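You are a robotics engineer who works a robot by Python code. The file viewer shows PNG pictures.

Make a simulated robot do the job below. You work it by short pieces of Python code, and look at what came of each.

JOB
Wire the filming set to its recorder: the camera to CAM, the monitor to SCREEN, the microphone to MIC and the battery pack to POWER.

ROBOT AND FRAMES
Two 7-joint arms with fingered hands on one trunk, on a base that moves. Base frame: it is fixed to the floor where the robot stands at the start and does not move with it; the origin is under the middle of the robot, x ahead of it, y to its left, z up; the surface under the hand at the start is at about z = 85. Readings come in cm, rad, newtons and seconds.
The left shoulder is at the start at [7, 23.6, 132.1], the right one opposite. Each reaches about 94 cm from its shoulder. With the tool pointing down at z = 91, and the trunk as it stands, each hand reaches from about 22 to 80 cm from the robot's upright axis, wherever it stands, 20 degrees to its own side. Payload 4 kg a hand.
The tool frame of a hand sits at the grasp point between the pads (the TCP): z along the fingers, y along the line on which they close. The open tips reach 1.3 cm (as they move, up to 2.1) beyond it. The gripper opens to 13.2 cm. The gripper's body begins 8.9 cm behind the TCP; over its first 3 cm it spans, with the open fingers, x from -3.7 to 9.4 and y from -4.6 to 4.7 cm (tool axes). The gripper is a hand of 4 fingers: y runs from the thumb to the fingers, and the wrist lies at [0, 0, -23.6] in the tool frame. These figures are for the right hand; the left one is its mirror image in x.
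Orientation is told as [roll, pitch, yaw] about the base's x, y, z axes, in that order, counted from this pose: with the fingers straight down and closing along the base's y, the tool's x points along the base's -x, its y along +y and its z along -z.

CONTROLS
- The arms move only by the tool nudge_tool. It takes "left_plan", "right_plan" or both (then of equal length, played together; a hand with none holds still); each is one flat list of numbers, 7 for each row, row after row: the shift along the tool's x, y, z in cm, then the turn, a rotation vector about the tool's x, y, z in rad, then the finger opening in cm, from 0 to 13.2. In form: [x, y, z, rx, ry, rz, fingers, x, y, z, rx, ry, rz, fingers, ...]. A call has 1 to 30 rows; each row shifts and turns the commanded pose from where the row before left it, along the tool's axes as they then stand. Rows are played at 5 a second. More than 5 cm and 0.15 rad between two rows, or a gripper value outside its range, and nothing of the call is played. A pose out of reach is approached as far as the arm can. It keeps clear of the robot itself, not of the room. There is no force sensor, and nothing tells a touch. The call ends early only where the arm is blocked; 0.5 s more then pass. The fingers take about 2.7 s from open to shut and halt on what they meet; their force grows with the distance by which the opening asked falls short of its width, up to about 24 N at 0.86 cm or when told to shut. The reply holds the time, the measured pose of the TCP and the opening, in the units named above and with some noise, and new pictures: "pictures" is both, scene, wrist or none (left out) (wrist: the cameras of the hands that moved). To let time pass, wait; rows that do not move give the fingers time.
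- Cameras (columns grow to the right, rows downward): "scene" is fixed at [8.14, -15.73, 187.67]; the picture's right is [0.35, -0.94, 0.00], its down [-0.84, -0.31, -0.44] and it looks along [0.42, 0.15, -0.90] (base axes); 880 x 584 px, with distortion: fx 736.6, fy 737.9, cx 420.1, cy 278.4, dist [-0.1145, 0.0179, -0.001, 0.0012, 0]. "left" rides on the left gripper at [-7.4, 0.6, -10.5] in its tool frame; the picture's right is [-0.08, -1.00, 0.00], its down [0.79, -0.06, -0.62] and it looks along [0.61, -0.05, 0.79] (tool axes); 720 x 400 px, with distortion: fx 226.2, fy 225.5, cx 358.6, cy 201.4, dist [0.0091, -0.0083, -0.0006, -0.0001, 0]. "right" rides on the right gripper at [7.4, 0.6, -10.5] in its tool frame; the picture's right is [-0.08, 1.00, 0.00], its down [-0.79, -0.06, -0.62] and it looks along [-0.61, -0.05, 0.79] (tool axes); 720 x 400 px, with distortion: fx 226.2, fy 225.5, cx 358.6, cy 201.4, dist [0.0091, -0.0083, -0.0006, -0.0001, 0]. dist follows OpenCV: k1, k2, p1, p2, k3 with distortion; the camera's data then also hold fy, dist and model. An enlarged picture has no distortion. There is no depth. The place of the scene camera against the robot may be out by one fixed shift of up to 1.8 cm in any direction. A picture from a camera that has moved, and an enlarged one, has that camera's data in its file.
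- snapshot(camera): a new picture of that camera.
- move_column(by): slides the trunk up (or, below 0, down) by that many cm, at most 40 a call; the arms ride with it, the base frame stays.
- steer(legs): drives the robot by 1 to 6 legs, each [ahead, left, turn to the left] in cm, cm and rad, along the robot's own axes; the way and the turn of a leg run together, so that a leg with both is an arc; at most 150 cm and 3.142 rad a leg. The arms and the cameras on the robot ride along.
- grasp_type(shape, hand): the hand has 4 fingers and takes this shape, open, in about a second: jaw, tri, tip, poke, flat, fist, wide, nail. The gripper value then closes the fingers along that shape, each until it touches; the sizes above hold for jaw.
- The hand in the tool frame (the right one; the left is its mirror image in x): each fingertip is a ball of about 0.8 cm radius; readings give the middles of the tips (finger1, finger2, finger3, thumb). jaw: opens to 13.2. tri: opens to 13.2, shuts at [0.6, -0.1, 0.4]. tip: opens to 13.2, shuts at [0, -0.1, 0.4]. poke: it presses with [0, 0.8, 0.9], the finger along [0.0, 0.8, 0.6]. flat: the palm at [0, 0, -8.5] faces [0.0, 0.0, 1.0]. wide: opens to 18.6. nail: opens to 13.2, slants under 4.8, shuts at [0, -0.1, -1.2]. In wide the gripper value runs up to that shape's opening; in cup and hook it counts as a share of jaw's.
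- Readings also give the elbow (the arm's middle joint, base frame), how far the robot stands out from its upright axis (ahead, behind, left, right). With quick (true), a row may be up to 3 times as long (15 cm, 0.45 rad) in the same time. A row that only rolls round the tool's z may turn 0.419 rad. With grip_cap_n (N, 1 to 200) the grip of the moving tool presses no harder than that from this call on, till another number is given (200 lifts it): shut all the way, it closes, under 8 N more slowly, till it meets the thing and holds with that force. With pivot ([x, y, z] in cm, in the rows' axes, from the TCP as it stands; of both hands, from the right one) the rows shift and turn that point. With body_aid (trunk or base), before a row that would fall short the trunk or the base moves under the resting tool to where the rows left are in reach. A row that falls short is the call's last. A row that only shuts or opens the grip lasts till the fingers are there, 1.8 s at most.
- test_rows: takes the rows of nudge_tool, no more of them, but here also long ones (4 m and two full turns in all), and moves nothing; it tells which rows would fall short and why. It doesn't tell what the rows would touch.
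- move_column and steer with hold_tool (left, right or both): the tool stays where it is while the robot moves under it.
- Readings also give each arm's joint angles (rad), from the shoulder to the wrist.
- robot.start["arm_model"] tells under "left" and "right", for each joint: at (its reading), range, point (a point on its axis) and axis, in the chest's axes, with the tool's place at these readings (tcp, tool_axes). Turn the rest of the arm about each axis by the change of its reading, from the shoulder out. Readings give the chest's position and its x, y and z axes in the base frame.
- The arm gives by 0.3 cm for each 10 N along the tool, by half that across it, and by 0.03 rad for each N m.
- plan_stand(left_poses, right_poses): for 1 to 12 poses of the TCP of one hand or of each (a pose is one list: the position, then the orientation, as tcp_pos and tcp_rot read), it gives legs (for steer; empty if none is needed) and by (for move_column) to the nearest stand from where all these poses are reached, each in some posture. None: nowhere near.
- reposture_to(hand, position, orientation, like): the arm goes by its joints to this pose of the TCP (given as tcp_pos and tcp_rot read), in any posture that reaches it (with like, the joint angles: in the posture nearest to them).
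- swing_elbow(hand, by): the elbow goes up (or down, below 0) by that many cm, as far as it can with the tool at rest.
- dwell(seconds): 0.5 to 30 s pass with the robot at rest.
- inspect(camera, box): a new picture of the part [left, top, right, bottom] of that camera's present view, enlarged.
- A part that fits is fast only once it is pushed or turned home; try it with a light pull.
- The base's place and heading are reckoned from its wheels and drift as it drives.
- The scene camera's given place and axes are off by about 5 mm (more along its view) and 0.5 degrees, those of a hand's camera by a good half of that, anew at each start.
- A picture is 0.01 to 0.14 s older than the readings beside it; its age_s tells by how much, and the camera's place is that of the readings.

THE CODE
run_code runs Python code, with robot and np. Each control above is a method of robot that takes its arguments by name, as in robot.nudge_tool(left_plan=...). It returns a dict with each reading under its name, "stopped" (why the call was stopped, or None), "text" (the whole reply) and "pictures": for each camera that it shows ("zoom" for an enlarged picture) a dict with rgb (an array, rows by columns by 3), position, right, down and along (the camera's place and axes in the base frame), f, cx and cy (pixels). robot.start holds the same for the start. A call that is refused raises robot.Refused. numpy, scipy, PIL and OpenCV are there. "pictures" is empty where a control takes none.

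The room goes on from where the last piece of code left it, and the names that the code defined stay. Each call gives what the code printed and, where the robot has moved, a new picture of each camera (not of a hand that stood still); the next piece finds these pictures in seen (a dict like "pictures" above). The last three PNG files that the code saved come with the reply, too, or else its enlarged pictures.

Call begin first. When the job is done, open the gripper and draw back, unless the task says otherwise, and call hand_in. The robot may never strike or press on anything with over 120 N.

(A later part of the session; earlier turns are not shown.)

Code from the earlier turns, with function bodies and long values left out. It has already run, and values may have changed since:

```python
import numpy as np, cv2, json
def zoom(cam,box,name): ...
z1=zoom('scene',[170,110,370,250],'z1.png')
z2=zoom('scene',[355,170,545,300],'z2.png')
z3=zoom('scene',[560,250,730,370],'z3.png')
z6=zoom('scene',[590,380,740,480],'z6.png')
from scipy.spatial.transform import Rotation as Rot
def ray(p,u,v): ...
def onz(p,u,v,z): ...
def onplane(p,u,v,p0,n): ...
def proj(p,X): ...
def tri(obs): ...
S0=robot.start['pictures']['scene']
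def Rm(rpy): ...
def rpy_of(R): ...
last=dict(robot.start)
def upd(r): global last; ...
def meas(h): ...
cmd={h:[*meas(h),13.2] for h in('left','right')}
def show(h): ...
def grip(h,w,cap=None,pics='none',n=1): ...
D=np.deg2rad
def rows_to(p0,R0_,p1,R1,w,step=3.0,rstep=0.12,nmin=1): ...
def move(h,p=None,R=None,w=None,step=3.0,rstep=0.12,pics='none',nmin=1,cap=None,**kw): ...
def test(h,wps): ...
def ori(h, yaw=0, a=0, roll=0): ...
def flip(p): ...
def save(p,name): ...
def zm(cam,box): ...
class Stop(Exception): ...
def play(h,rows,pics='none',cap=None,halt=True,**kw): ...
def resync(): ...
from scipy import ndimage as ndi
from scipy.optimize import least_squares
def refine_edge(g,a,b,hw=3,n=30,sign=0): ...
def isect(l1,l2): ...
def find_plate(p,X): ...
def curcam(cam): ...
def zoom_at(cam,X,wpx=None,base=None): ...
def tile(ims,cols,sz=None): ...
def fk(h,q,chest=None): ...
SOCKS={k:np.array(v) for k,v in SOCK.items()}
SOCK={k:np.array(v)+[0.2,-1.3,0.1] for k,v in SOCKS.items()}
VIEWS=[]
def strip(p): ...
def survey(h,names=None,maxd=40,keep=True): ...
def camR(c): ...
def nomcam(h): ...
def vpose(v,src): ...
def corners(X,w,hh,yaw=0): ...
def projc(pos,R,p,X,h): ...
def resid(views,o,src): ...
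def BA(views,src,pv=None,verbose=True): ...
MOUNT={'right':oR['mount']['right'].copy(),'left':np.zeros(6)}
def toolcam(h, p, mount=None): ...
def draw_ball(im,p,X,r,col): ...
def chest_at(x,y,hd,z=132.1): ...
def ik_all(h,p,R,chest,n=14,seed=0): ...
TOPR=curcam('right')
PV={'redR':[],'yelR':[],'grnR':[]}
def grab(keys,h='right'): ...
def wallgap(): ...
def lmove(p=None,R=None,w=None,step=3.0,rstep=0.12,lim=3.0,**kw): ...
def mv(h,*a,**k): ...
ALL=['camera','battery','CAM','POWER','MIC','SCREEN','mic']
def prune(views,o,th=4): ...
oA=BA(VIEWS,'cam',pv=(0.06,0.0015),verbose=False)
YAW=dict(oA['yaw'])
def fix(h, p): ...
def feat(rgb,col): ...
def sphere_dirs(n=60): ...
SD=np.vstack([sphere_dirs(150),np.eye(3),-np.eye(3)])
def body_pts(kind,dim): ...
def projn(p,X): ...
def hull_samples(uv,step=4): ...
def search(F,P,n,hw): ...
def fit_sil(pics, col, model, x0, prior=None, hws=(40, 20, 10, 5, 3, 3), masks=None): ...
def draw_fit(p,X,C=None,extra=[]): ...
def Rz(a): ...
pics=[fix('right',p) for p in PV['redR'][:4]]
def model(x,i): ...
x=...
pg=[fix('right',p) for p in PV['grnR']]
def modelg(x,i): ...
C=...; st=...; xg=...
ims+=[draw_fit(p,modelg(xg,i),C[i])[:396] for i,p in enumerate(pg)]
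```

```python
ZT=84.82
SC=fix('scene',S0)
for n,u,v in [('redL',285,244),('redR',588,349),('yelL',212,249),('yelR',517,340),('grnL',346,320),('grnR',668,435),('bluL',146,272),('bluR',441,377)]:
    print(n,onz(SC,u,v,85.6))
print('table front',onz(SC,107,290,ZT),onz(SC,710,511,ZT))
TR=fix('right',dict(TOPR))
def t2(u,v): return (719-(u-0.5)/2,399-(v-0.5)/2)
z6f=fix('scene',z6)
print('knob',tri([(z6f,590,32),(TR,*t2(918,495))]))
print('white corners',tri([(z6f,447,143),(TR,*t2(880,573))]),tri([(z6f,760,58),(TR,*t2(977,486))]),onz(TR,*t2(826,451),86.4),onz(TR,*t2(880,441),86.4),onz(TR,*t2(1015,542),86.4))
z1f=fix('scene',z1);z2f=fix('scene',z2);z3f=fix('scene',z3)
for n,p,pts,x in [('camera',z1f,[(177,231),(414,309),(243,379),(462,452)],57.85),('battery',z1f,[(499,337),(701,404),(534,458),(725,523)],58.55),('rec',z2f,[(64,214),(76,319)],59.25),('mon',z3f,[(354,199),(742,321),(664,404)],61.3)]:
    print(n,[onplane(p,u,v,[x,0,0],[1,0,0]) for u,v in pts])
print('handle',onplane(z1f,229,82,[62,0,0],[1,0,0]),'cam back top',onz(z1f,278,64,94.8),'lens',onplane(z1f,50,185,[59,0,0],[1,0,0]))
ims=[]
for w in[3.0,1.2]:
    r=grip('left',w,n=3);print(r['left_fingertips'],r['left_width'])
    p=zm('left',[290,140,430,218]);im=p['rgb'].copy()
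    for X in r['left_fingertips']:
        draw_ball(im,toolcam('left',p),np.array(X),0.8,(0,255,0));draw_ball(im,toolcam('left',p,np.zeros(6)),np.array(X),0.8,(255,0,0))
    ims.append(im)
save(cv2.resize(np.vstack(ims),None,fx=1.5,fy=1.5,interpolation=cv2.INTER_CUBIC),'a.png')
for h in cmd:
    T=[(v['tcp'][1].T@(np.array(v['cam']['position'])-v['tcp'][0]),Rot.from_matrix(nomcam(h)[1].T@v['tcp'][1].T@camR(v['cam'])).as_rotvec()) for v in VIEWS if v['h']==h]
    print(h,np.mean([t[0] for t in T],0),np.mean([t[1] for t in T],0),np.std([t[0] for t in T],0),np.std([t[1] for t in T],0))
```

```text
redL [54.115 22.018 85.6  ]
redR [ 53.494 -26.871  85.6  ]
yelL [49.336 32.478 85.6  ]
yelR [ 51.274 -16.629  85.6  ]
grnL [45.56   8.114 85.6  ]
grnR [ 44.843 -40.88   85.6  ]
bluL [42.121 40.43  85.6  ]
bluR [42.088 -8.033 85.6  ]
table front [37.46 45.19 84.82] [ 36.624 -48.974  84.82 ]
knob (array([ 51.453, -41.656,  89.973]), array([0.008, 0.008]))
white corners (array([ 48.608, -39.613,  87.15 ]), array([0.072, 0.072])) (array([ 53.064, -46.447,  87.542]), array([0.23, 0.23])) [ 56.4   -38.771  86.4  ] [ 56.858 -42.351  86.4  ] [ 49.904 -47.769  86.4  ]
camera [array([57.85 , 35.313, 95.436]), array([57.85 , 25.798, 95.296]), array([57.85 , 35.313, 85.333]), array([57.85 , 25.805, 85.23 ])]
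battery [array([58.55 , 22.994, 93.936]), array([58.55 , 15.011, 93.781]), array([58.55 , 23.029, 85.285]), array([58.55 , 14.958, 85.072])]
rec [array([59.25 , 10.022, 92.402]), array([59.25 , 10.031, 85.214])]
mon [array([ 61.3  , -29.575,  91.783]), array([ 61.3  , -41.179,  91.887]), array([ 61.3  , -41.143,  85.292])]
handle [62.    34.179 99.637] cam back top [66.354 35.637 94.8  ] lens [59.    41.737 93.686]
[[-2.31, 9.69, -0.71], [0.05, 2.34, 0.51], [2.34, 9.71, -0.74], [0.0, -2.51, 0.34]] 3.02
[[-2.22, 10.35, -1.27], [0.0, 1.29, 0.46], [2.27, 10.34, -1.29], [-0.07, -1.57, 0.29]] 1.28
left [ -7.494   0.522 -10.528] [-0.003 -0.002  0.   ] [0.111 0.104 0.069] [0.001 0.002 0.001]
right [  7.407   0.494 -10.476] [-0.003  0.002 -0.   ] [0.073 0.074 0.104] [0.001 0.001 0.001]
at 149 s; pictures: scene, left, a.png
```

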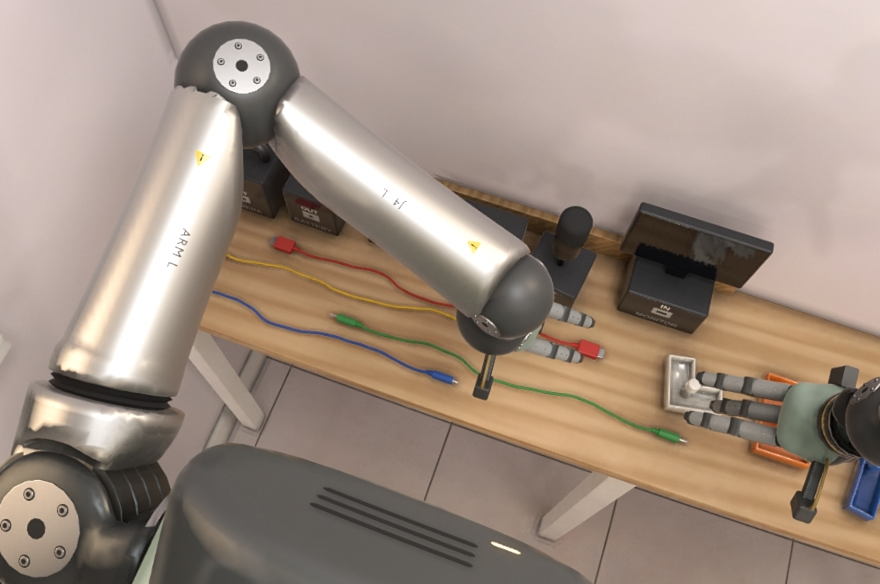

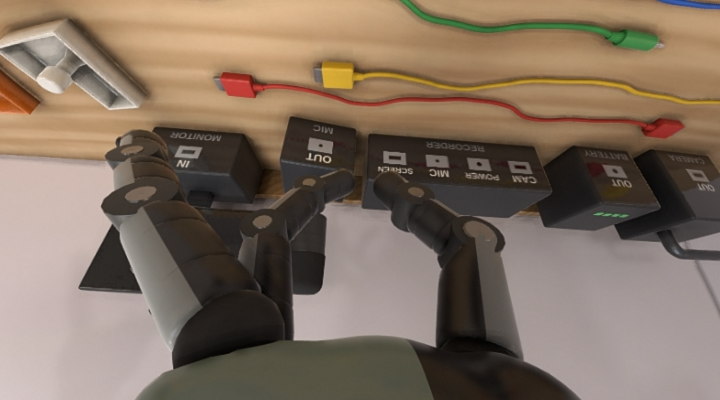

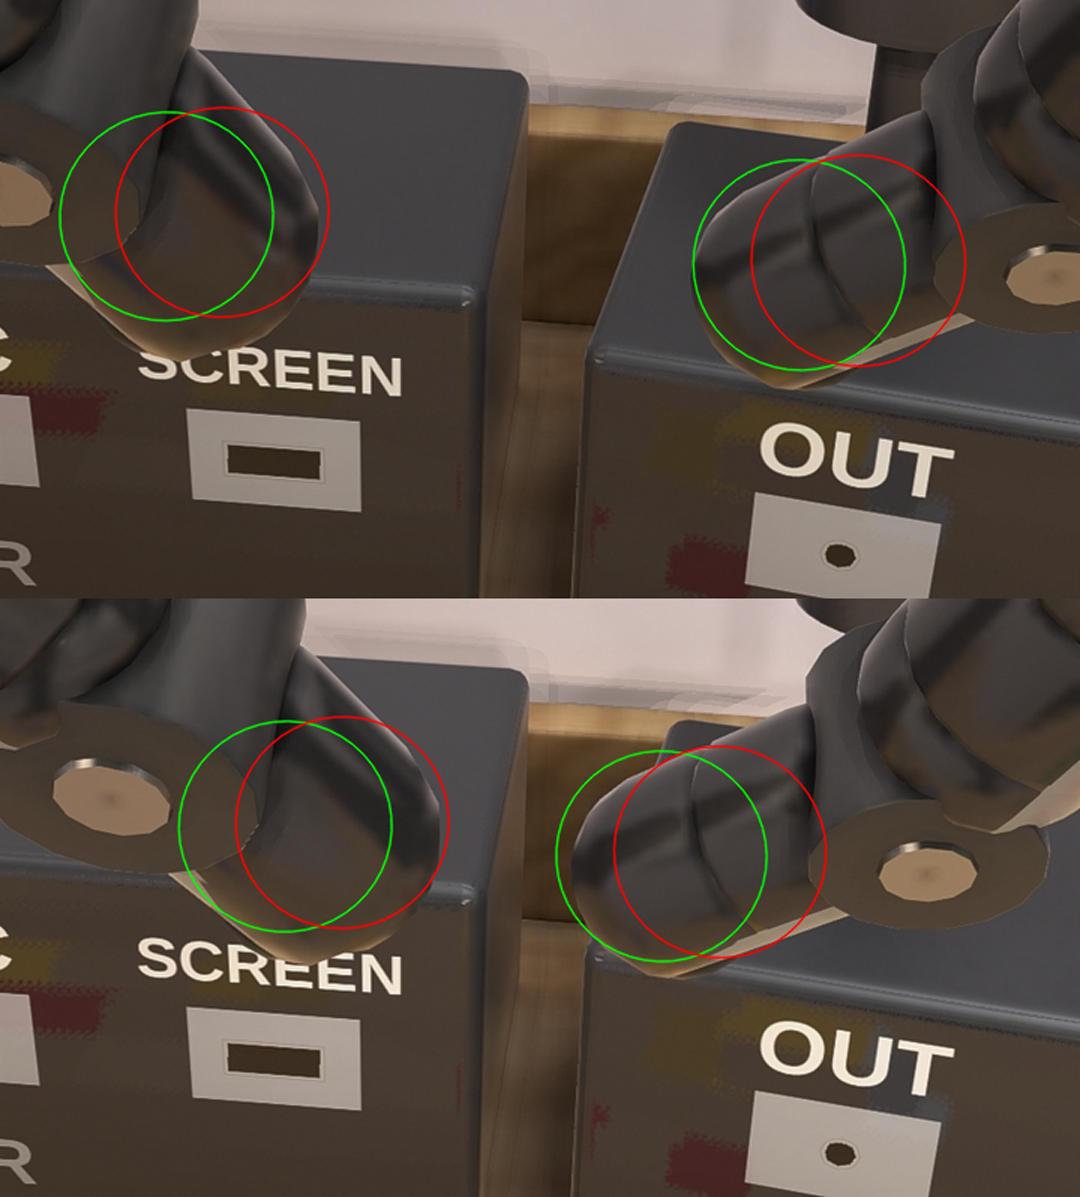

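```python
TM={'right':MOUNT['right'].copy(),'left':MOUNT['left']+[0.2,0,0,0,0,0]}
def rawtool(h,p):
    q=toolcam(h,p,TM[h]);q['right']=-q['right'];q['down']=-q['down'];return q
Lp=rawtool('left',seen['left'])
for n,u,v,x in [('th mid',482,233,-1.3),('th dist',417,210,-1.1),('th base',480,335,0),('f2 mid',262,222,-1.2),('f2 dist',312,184,-1.0),('f2 base',275,320,0),('f1 mid',141,195,-3.5),('f1 dist',131,152,-3.3),('f1 base',228,335,-2.3)]:
    print(n,onplane(Lp,u,v,[x,0,0],[1,0,0]))
r=grip('left',4.0,n=3);b=curcam('left');save(cv2.resize(b['rgb'][100:400,100:620],None,fx=2.5,fy=2.5,interpolation=cv2.INTER_CUBIC),'a.png');print(r['left_fingertips'])
```

```text
th mid [-1.3   -4.565 -4.243]
th dist [-1.1   -2.289 -2.803]
th base [ 0.    -3.6   -7.526]
f2 mid [-1.2    4.05  -4.214]
f2 dist [-1.     2.651 -1.142]
f2 base [ 0.     2.868 -7.277]
f1 mid [-3.5    6.197 -5.8  ]
f1 dist [-3.3    8.456 -3.26 ]
f1 base [-2.3    3.094 -8.604]
[[-2.28, 10.29, -1.13], [0.0, 2.79, 0.51], [2.27, 10.34, -1.29], [0.02, -3.01, 0.23]]
at 150 s; pictures: scene, left, a.png
```

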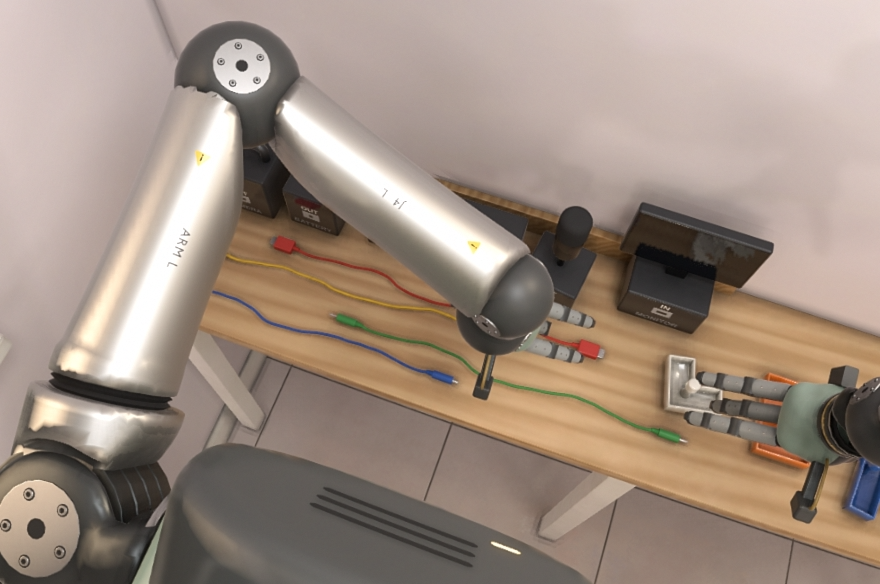

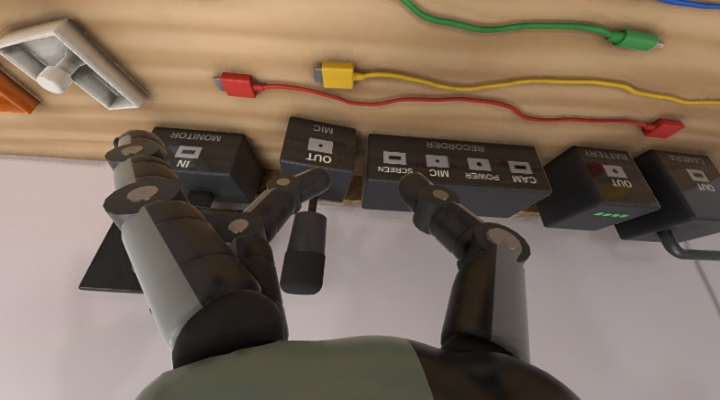

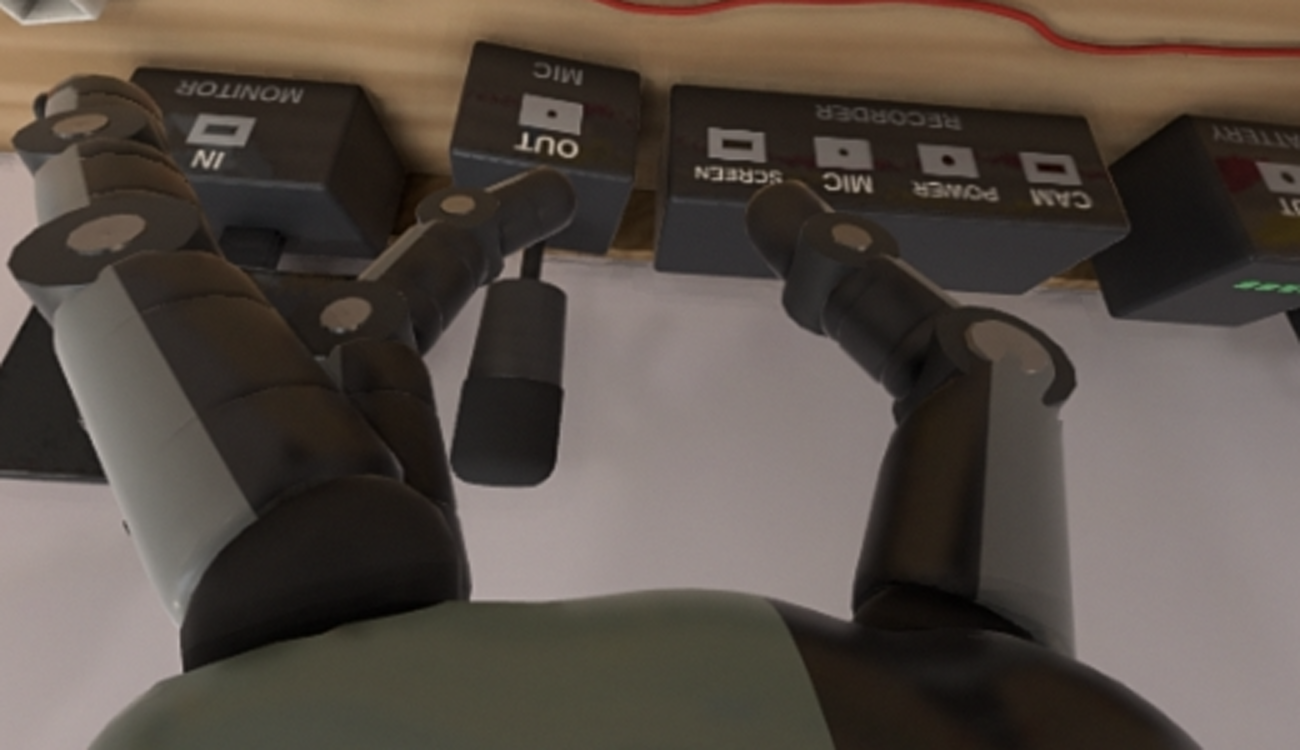

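```python
Ls=fix('left',seen['left']);Ss=fix('scene',seen['scene'])
print('mic top',tri([(Ss,574,220),(Ls,302,283)]),'mic foot',tri([(Ss,561,262),(Ls,315,184)]))
print('screen',tri([(Ss,773,244),(Ls,80,290)]),onplane(Ss,642,203,[64,0,0],[1,0,0]),onplane(Ss,624,249,[64,0,0],[1,0,0]))
print('mic box',[onplane(Ss,u,v,SOCK['mic'],Rz(YAW['mic'])[:,0]) for u,v in[(522,273),(573,297),(567,314)]])
OBS={'table':([36.6,-100,70],[72,47,ZT],0),'wall':([0,46.8,0],[100,60,200],0),'back':([71,-100,0],[80,60,200],0),
'camera':([57.8,25.75,ZT],[66.4,35.6,95.4],0),'handle':([61,27,95],[63.5,36.5,100.2],0),'lens':([58.8,35.5,86.5],[65.5,42.5,94.2],0),
'battery':([58.5,15,ZT],[66.5,23.1,93.9],0),'rec':([59.23,-12.6,ZT],[67,10.1,92.4],0),
'micbox':([58.03,-22,ZT],[65.2,-14.9,92.4],YAW['mic']),'micstem':([58.5,-21,96],[63.5,-17,106],0),
'monbase':([61.28,-41.2,ZT],[67.5,-29.5,91.9],0),'screen':([63,-44,94],[66.5,-26.7,106],0),
'white':([48.3,-48,ZT],[57,-38.5,87.4],0),'knob':([50.4,-42.8,ZT],[52.6,-40.6,90.2],0)}
OFF=np.zeros(3)
def hand_spheres(h,w):
    s=1 if h=='right' else -1;e=(w-1.2)/2;S=[]
    def cap(a,b,r0,r1,tag):
        for t in np.linspace(0,1,7): S.append((*(np.array(a)*(1-t)+np.array(b)*t),r0*(1-t)+r1*t,tag))
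    def chain(P,rs,tag):
        for i in range(3): cap(P[i],P[i+1],rs[i],rs[i+1],tag)
    chain([(0,-3.3,-9.5),(0,-4.6-.55*e,-4.2),(0,-2.3-.9*e,-2.6),(0,-1.5-e,0.35)],[1.3,1.3,1.05,0.9],0)
    chain([(0,3,-9.5),(0,4.05+.55*e,-4.2),(0,2.65+.9*e,-1.15),(0,1.3+e,0.47)],[1.2,1.2,1.0,0.8],2)
    for x,tag in[(2.3*s,1),(-2.3*s,3)]: chain([(x,3,-9.5),(x,6.2,-5.7),(x,8.4,-3.1),(x,9.9,-0.85)],[1.2,1.2,1.0,0.82],tag)
    for x in(-2,0,2):
        for y in(-2.7,0,2.7):
            for z in(-10.8,-13): S.append((x,y,z,2.1,4))
    cap((0,0,-16),(0,0,-26),4.5,5.5,5);cap((7.6*s,.6,-10.9),(3*s,.6,-12),2.0,1.2,6)
    return np.array(S)
TAG=['thumb','f1','f2','f3','palm','wrist','cam']
def clear(h,p,R,w,th=1.5,skip=()):
    S=hand_spheres(h,w);X=S[:,:3]@R.T+np.array(p)-OFF;out=[]
    for n,(lo,hi,yaw) in OBS.items():
        lo=np.array(lo);hi=np.array(hi);c=np.array([lo[0],(lo[1]+hi[1])/2,0]);Y=(X-c)@Rz(yaw)+c
        d=np.linalg.norm(np.maximum(0,np.maximum(lo-Y,Y-hi)),axis=1)-S[:,3]
        for t in range(7):
            m=d[S[:,4]==t].min()
            if m<th and n not in skip: out.append((n,TAG[t],round(float(m),2)))
    return out
PIN=np.array([0,-0.08,0.42])
def tcp_for(h,pinch,R): return np.array(pinch)-R@PIN
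for a in(15,20,25):
  for d in (1.5,2.2):
    R=ori('left',-90.5,a);print(a,d,clear('left',tcp_for('left',[53.5,-28.44+d,ZT+0.9],R),R,3.2))
for a in(15,20,25):
    R=ori('left',0,a);print(a,clear('left',tcp_for('left',SOCK['monitor']+[-1.8,0,0.3],R),R,2.1),clear('left',tcp_for('left',SOCK['monitor']+[-5.5,0,0.3],R),R,2.1))
```

```text
mic top (array([ 62.264, -18.903, 103.774]), array([0.156, 0.156])) mic foot (array([ 62.684, -19.2  ,  91.419]), array([0.056, 0.056]))
screen (array([ 66.669, -44.265, 105.375]), array([0.356, 0.356])) [ 64.    -25.951 109.465] [ 64.    -26.633  97.948]
mic box [array([ 58.653, -14.306,  92.087]), array([ 57.465, -22.192,  92.2  ]), array([ 57.428, -22.433,  86.433])]
15 1.5 [('table', 'thumb', 0.07), ('table', 'f1', 0.71), ('table', 'f2', 0.05), ('micstem', 'palm', 0.3), ('micstem', 'wrist', 0.06)]
15 2.2 [('table', 'thumb', 0.07), ('table', 'f1', 0.71), ('table', 'f2', 0.05), ('micbox', 'thumb', 1.11), ('micstem', 'palm', 0.23), ('micstem', 'wrist', 0.05)]
20 1.5 [('table', 'thumb', 0.07), ('table', 'f1', 0.49), ('table', 'f2', 0.05), ('micbox', 'thumb', 1.13), ('micbox', 'palm', 1.38), ('micstem', 'palm', 0.22), ('micstem', 'wrist', 0.02)]
20 2.2 [('table', 'thumb', 0.07), ('table', 'f1', 0.49), ('table', 'f2', 0.05), ('micbox', 'thumb', 0.49), ('micbox', 'palm', 1.43), ('micstem', 'thumb', 1.44), ('micstem', 'palm', 0.22), ('micstem', 'wrist', 0.02)]
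25 1.5 [('table', 'thumb', 0.06), ('table', 'f1', 0.26), ('table', 'f2', 0.05), ('micbox', 'thumb', 0.42), ('micbox', 'palm', 0.96), ('micstem', 'palm', 0.21), ('micstem', 'wrist', -0.13)]
25 2.2 [('table', 'thumb', 0.06), ('table', 'f1', 0.26), ('table', 'f2', 0.05), ('micbox', 'thumb', -0.17), ('micbox', 'palm', 1.01), ('micstem', 'thumb', 1.12), ('micstem', 'palm', 0.21), ('micstem', 'wrist', -0.1)]
15 [('monbase', 'thumb', 0.92), ('monbase', 'f2', 0.99), ('screen', 'f3', 1.34), ('white', 'f1', 1.5)] [('white', 'f1', 1.5), ('white', 'f2', 1.29), ('knob', 'f1', 0.9)]
20 [('monbase', 'thumb', 0.93), ('monbase', 'f2', 0.99), ('white', 'f1', 1.27)] [('white', 'f1', 1.27), ('white', 'f2', 1.29), ('knob', 'f1', 0.7)]
25 [('monbase', 'thumb', 0.93), ('monbase', 'f2', 0.98), ('white', 'f1', 1.05)] [('white', 'f1', 1.05), ('white', 'f2', 1.3), ('knob', 'f1', 0.52)]
at 150 s; pictures: none, as the robot has not moved
```

```python
OBS['micstem']=([60.3,-21,95],[64.6,-17,106],0);OBS['screen']=([64.5,-44.5,93.5],[67.5,-26.3,107],0);OBS['micbox']=([58.03,-22.5,ZT],[66.2,-14.4,92.3],YAW['mic'])
DIM={'flat':[2.98,2.10,1.18,0.19],'round':[3.0,1.165,0.085]}
KIND={'red':'flat','yel':'flat','grn':'round','blu':'round'}
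TIPL={'red':0.9,'yel':0.9,'grn':1.25,'blu':0.9}
def extra_pts(col):
    if KIND[col]=='flat': 
        return [np.array([[x,y,z] for x in(0,TIPL[col]) for y in(-.7,.7) for z in(-.22,.22)])]
    r=0.175 if col=='grn' else 0.275;t=np.linspace(0,2*np.pi,16)
    return [np.vstack([np.c_[np.full(16,x),r*np.cos(t),r*np.sin(t)] for x in(0,TIPL[col])])]
def hand_zoom(h,Xt,wpx=120):
    c=rawtool(h,robot.start['pictures'][h]);u,v=proj(c,Xt);hp=wpx*400/720
    u=np.clip(u,wpx/2,720-wpx/2);v=np.clip(v,hp/2,400-hp/2)
    p=zm(h,[u-wpx/2,v-hp/2,u+wpx/2,v+hp/2]);return p
def fit_plug(p,col,t0,R0_,srot=(0.02,0.02,0.3),spos=2.0,hws=(50,30,15,8,4,3),mask=None,dim=None,Rp=None):
    # p: camera dict; pose of the plug in p's frame; rotation prior about the plug's own x,y,z
    kind=KIND[col];B=body_pts(kind,dim or DIM.get(col,DIM[kind]));Rp=R0_ if Rp is None else Rp
    def pose(x): return t0+x[:3],R0_@Rot.from_rotvec(x[3:]).as_matrix()
    def model(x,i): t,R=pose(x);return B@R.T+t
    sr=np.array(srot,float)
    if kind=='round': sr[0]=0.001
    x,C,st=fit_sil([p],col,model,np.zeros(6)+1e-4,prior=lambda x:np.r_[x[:3]/spos,Rot.from_matrix(Rp.T@pose(x)[1]).as_rotvec()/sr]*3,hws=hws,masks=[mask])
    t,R=pose(x);im=draw_fit(p,model(x,0),C[0],[E@R.T+t for E in extra_pts(col)])
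    return t,R,im,st
def up2(im,s=1.6): return cv2.resize(im,None,fx=s,fy=s,interpolation=cv2.INTER_CUBIC)
def see_lying(h,col,front,yaw,hws=(60,40,20,10,5,3)):
    upd(robot.dwell(seconds=0.5));P,R=cmd[h][0],cmd[h][1]
    t0=R.T@(np.array(front)-P);R0_=R.T@Rz(D(yaw))
    p=toolcam(h,hand_zoom(h,t0-R0_[:,0]*1.4),TM[h])
    t,Rp,im,st=fit_plug(p,col,t0,R0_,srot=(0.01,0.01,0.5),hws=hws)
    fw=P+R@t;ax=R@Rp[:,0];yw=np.rad2deg(np.arctan2(ax[1],ax[0]))
    print('plug front (cmd frame)',fw,'yaw',round(yw,2),'pitch',round(np.rad2deg(np.arcsin(ax[2])),2),st)
    save(up2(im),'a.png');return fw,yw
def grasp_pose(h,front,yaw,a,d,dz,roll=0):
    R=ori(h,yaw,a,roll);return tcp_for(h,np.array(front)-d*Rz(D(yaw))[:,0]+[0,0,dz],R),R
front=np.array([53.5,-28.44,85.42]);yaw=-90.5
P,R=grasp_pose('left',front,yaw,20,1.7,0.3);print(clear('left',P,R,3.3));print(clear('left',P+[0,0,4],R,3.3))
test('left',[([47,-24,100],ori('left',-45,20)),([48,-26,98],R),(P+[0,0,4],R),(P,R)])
```

```text
[('table', 'thumb', 0.07), ('table', 'f1', 0.49), ('table', 'f2', 0.05), ('micbox', 'thumb', 0.49), ('micbox', 'palm', 1.48)]
[]
every row is in reach
left fingertips at the last pose, as now bent (base frame): [[43.2, -23.8, 86.6], [50.7, -26.7, 85.8], [43.1, -28.1, 88.3], [56.5, -26.6, 86.0]]
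at 150 s; pictures: scene
```

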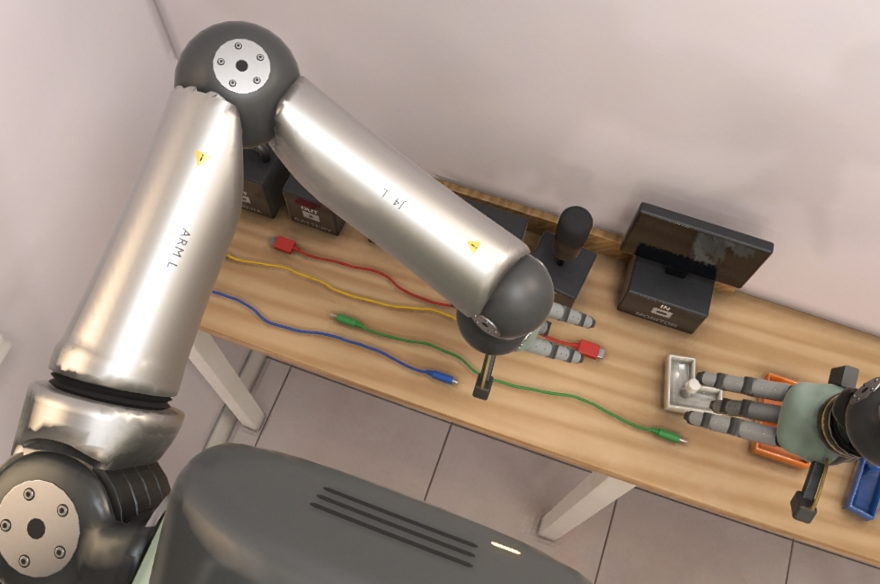

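```python
move('right',[44,-50,112],ori('right',-70,45));show('right')
save(up2(flip(curcam('right'))['rgb'],1.5),'a.png')
```

```text
right pos [ 44.1  -49.78 111.98] rot [0.002, -0.782, -1.226] w 13.21 cmd [ 44. -50. 112.] j [2.443, 0.3, -2.536, 2.374, -1.375, 0.045, 2.878] elb [30.61, -45.75, 156.43] t 153.2
at 153 s; pictures: scene, right, a.png
```

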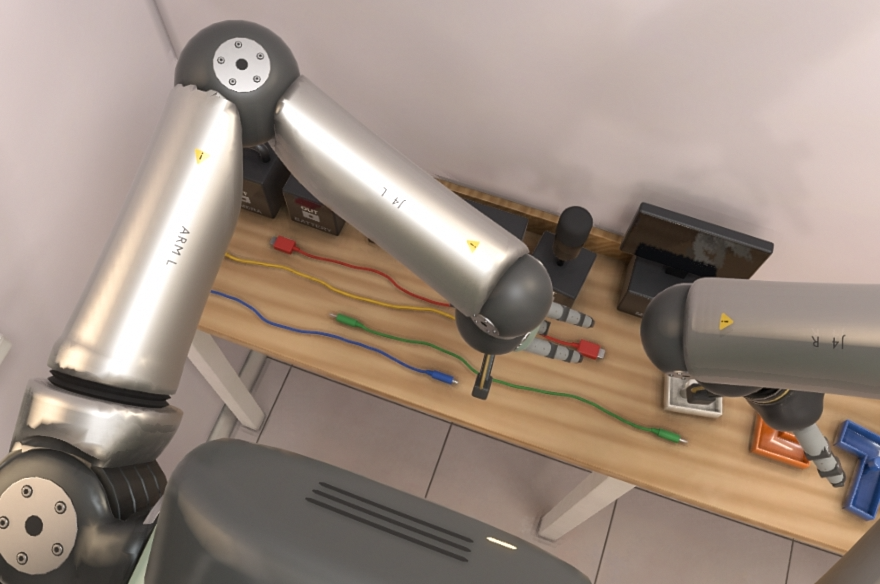

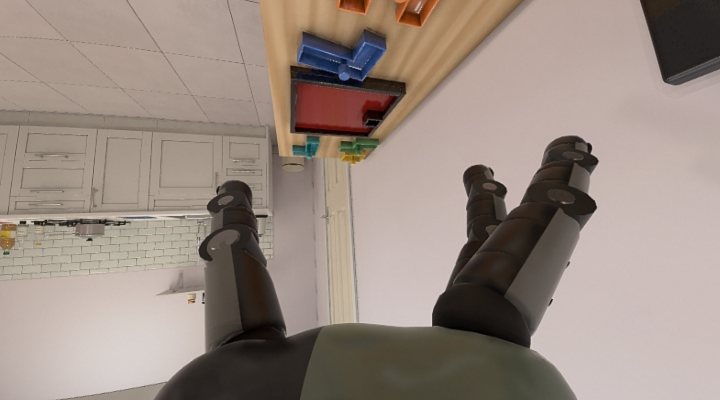

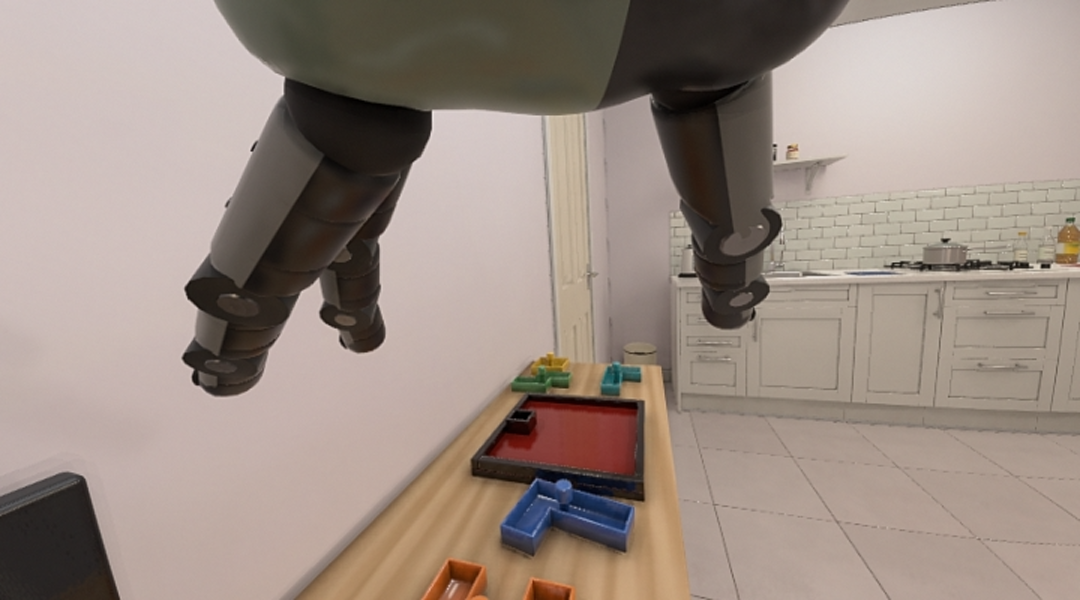

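```python
move('right',[46,-58,108],ori('right',0,20));move('right',[51,-62,100],ori('right',75,25));show('right')
grip('left',3.4,n=2)
lmove([47,-24,100],ori('left',-45,20));lmove([49,-26.7,97],R);lmove(P+[0,0,8],R);lmove(P+[0,0,3.5],R,step=2);show('left')
fw,yw=see_lying('left','red',front,yaw)
```

```text
right pos [ 51.19 -61.86  99.91] rot [-0.001, -0.438, 1.303] w 13.21 cmd [ 51. -62. 100.] j [1.93, 1.292, -2.154, 1.429, -1.159, 0.527, -1.117] elb [19.18, -69.96, 134.66] t 159.3
left pos [ 53.54 -26.66  89.86] rot [0.003, 0.349, 1.564] w 3.38 cmd [ 53.436 -26.596  89.615] j [1.674, -0.019, -2.18, 1.379, -0.627, 0.248, -0.066] elb [41.62, 6.16, 134.11] t 167.6
plug front (cmd frame) [ 53.491 -28.537  85.148] yaw -90.42 pitch 0.16 [(174, 0.19)]
at 168 s; pictures: scene, right, left, a.png
```

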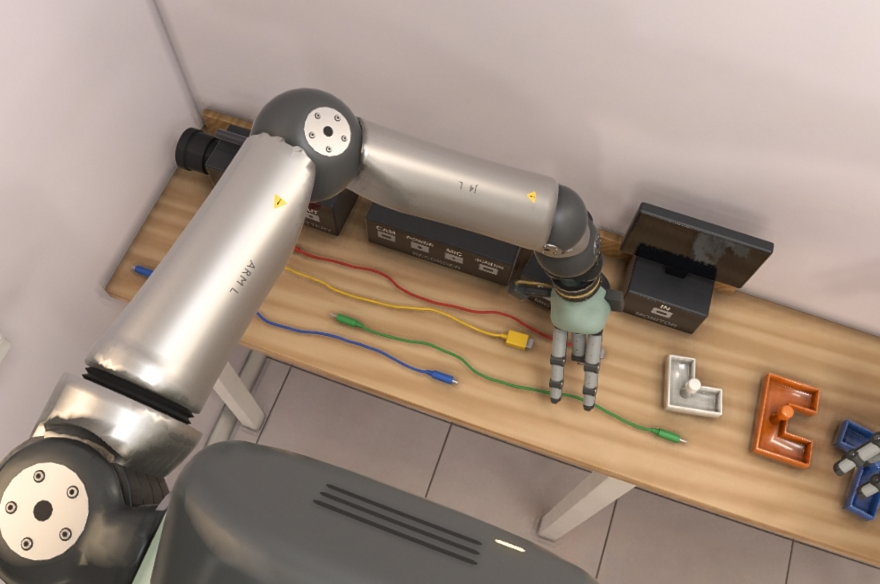

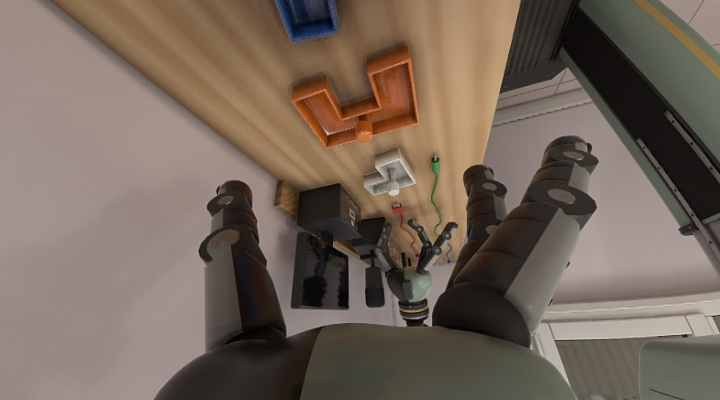

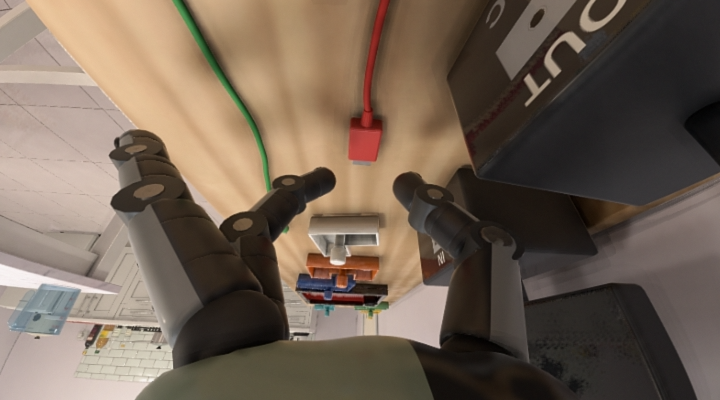

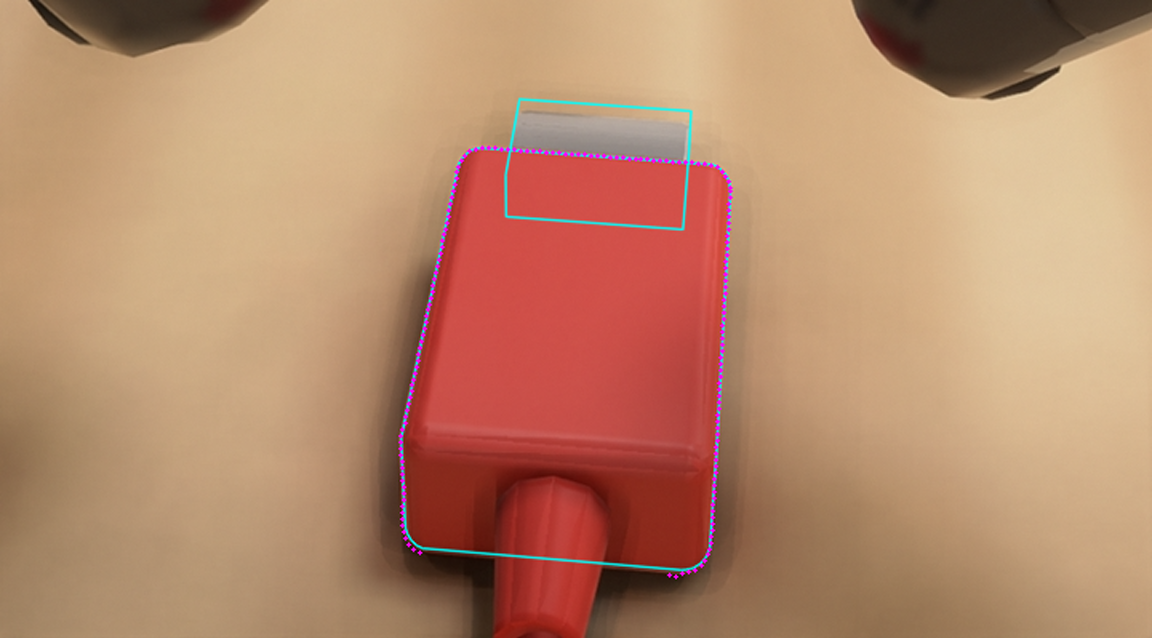

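```python
P,R=grasp_pose('left',fw,yw,20,1.7,0.55)
lmove(P+[0,0,1.2],R,step=1.5);lmove(P,R,step=0.6);show('left')
fw2,yw2=see_lying('left','red',fw,yw,hws=(20,10,5,3))
p=zoom_at('right',[53.5,-27,86]);save(up2(p['rgb']),'b.png')
```

```text
left pos [ 53.58 -26.7   86.51] rot [-0.002, 0.351, 1.563] w 3.45 cmd [ 53.425 -26.693  86.093] j [1.602, -0.042, -2.206, 1.314, -0.599, 0.227, -0.101] elb [41.7, 5.72, 131.25] t 169.7
plug front (cmd frame) [ 53.386 -28.561  84.94 ] yaw -90.44 pitch 0.44 [(195, 0.4)]
at 170 s; pictures: scene, left, a.png, b.png
```

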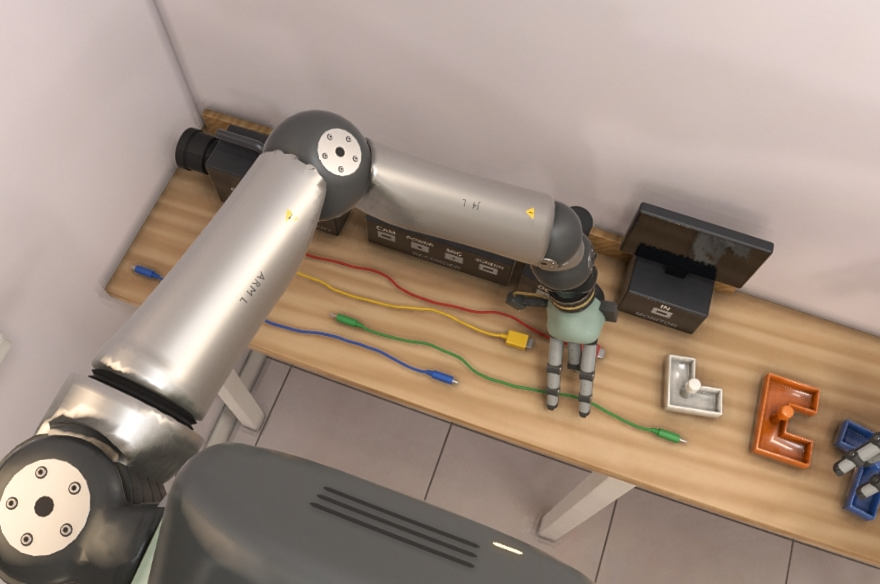

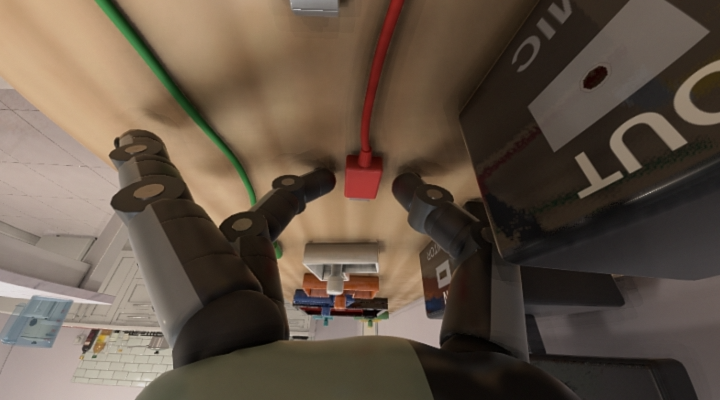

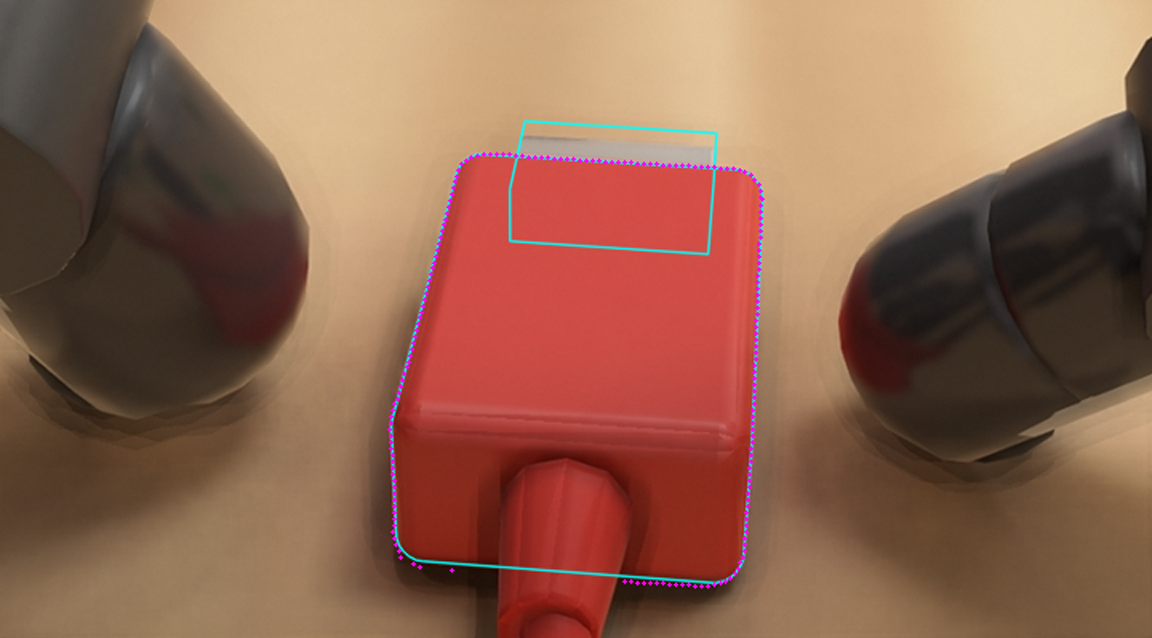

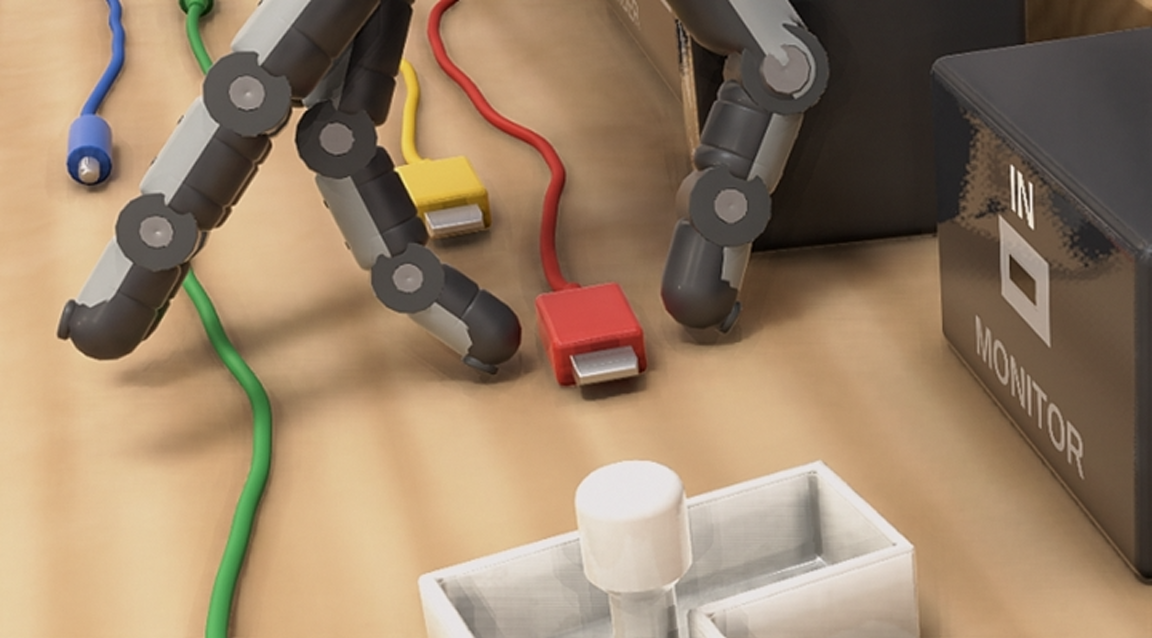

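```python
lmove(cmd['left'][0]+[-0.05,0,-0.4],step=0.3);show('left')
fw2,yw2=see_lying('left','red',fw2,yw,hws=(20,10,5,3));print(last['left_fingertips']);show('left')
p=zoom_at('right',[53.5,-27,86]);save(up2(p['rgb']),'b.png')
```

```text
left pos [ 53.65 -26.6   86.51] rot [-0.006, 0.354, 1.563] w 3.45 cmd [ 53.375 -26.693  85.693] j [1.602, -0.042, -2.208, 1.311, -0.597, 0.227, -0.103] elb [41.7, 5.72, 131.25] t 171.0
plug front (cmd frame) [ 53.284 -28.553  84.541] yaw -90.46 pitch 0.45 [(194, 0.43)]
[[-2.35, 10.27, -1.17], [0.0, 2.57, 0.52], [2.35, 10.46, -1.15], [-0.01, -2.61, 0.32]]
left pos [ 53.62 -26.59  86.53] rot [-0.006, 0.354, 1.563] w 3.37 cmd [ 53.375 -26.693  85.693] j [1.602, -0.042, -2.208, 1.311, -0.597, 0.227, -0.103] elb [41.61, 6.05, 131.48] t 171.5
at 171 s; pictures: scene, a.png, b.png
```

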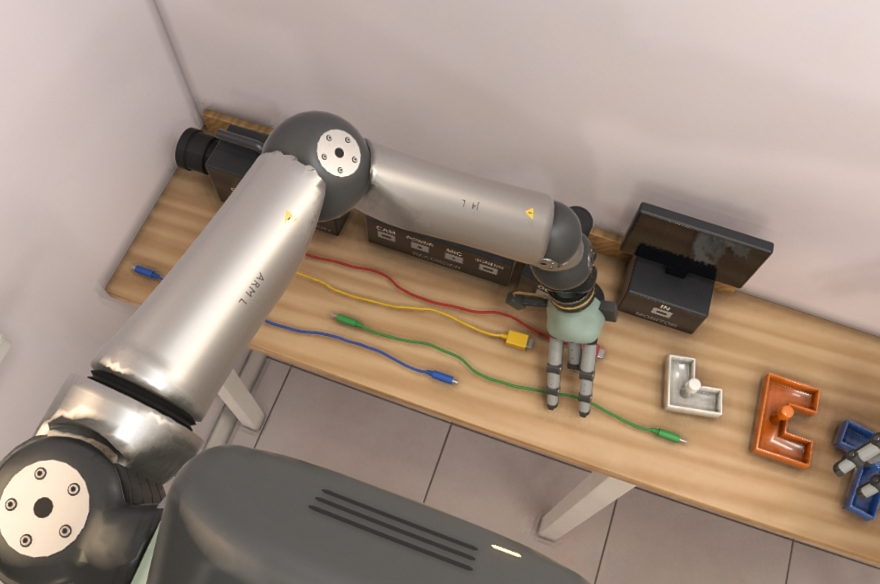

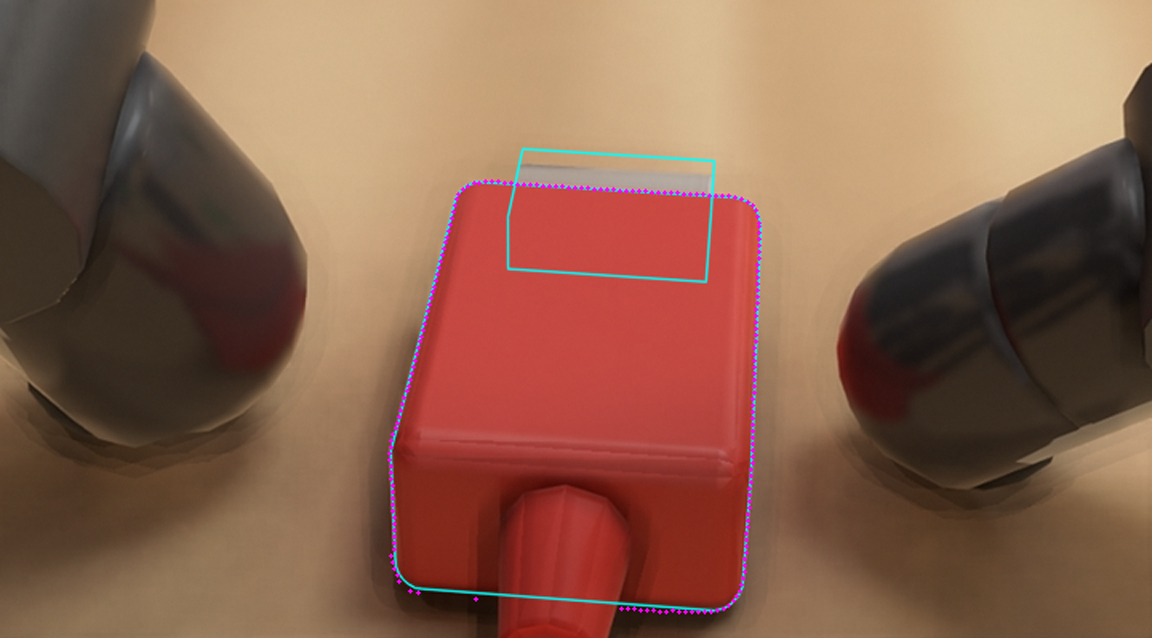

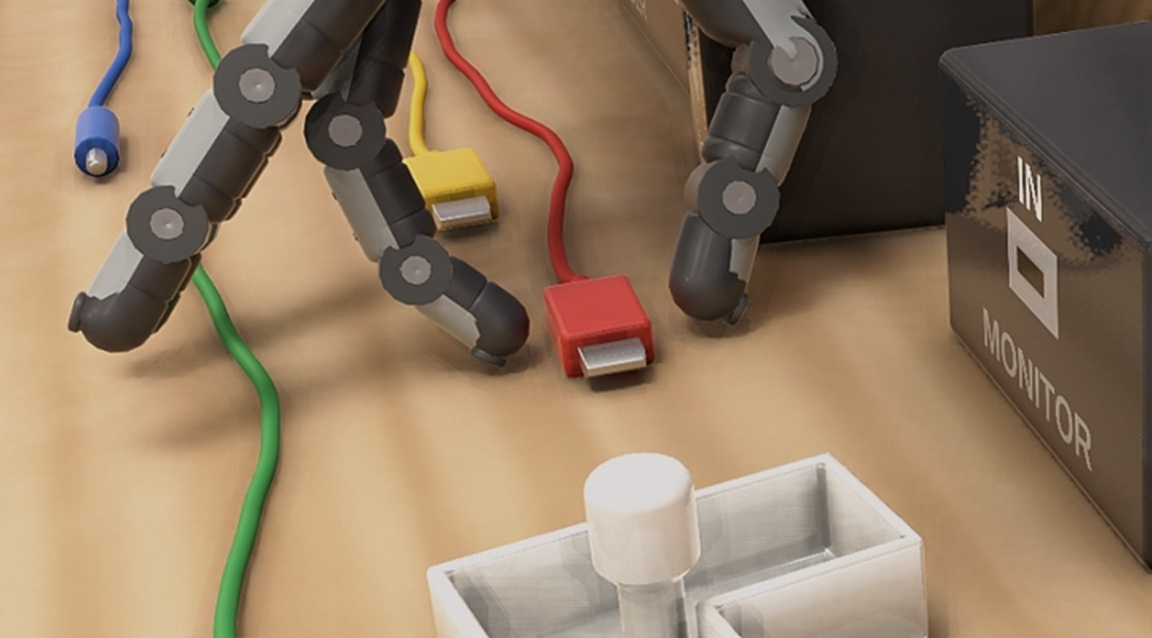

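```python
b=curcam('right');p=zoom_at('right',[56,-22,96],wpx=260,base=b);save(up2(p['rgb']),'a.png')
p=zm('left',[400,150,620,330]);save(up2(p['rgb']),'b.png')
p=zm('left',[280,140,400,207]);save(up2(p['rgb']),'c.png')
for i in range(4):
    lmove(cmd['left'][0]+[0,0,0.2]);upd(robot.dwell(seconds=0.5));print(cmd['left'][0],last['left_tcp_pos'],last['left_tcp_rot'],curcam('left')['position'],last['left_fingertips'])
```

```text
[ 53.375 -26.693  85.893] [53.55, -26.57, 86.44] [-0.003, 0.349, 1.564] [ 52.88 -15.99  93.67] [[-2.35, 10.27, -1.17], [-0.07, 2.41, 0.49], [2.35, 10.46, -1.15], [0.04, -2.55, 0.24]]
[ 53.375 -26.693  86.093] [53.48, -26.59, 86.62] [-0.003, 0.35, 1.563] [ 52.86 -16.04  93.72] [[-2.35, 10.27, -1.17], [-0.01, 2.58, 0.63], [2.35, 10.46, -1.15], [0.03, -2.79, 0.39]]
[ 53.375 -26.693  86.293] [53.45, -26.59, 86.59] [-0.001, 0.35, 1.561] [ 52.86 -16.09  93.89] [[-2.35, 10.27, -1.17], [-0.01, 2.48, 0.49], [2.35, 10.46, -1.15], [0.03, -2.79, 0.39]]
[ 53.375 -26.693  86.493] [53.51, -26.49, 86.64] [0.003, 0.349, 1.564] [ 52.89 -15.99  93.98] [[-2.35, 10.27, -1.17], [-0.01, 2.48, 0.49], [2.35, 10.46, -1.15], [0.03, -2.74, 0.46]]
at 176 s; pictures: scene, a.png, b.png, c.png
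```

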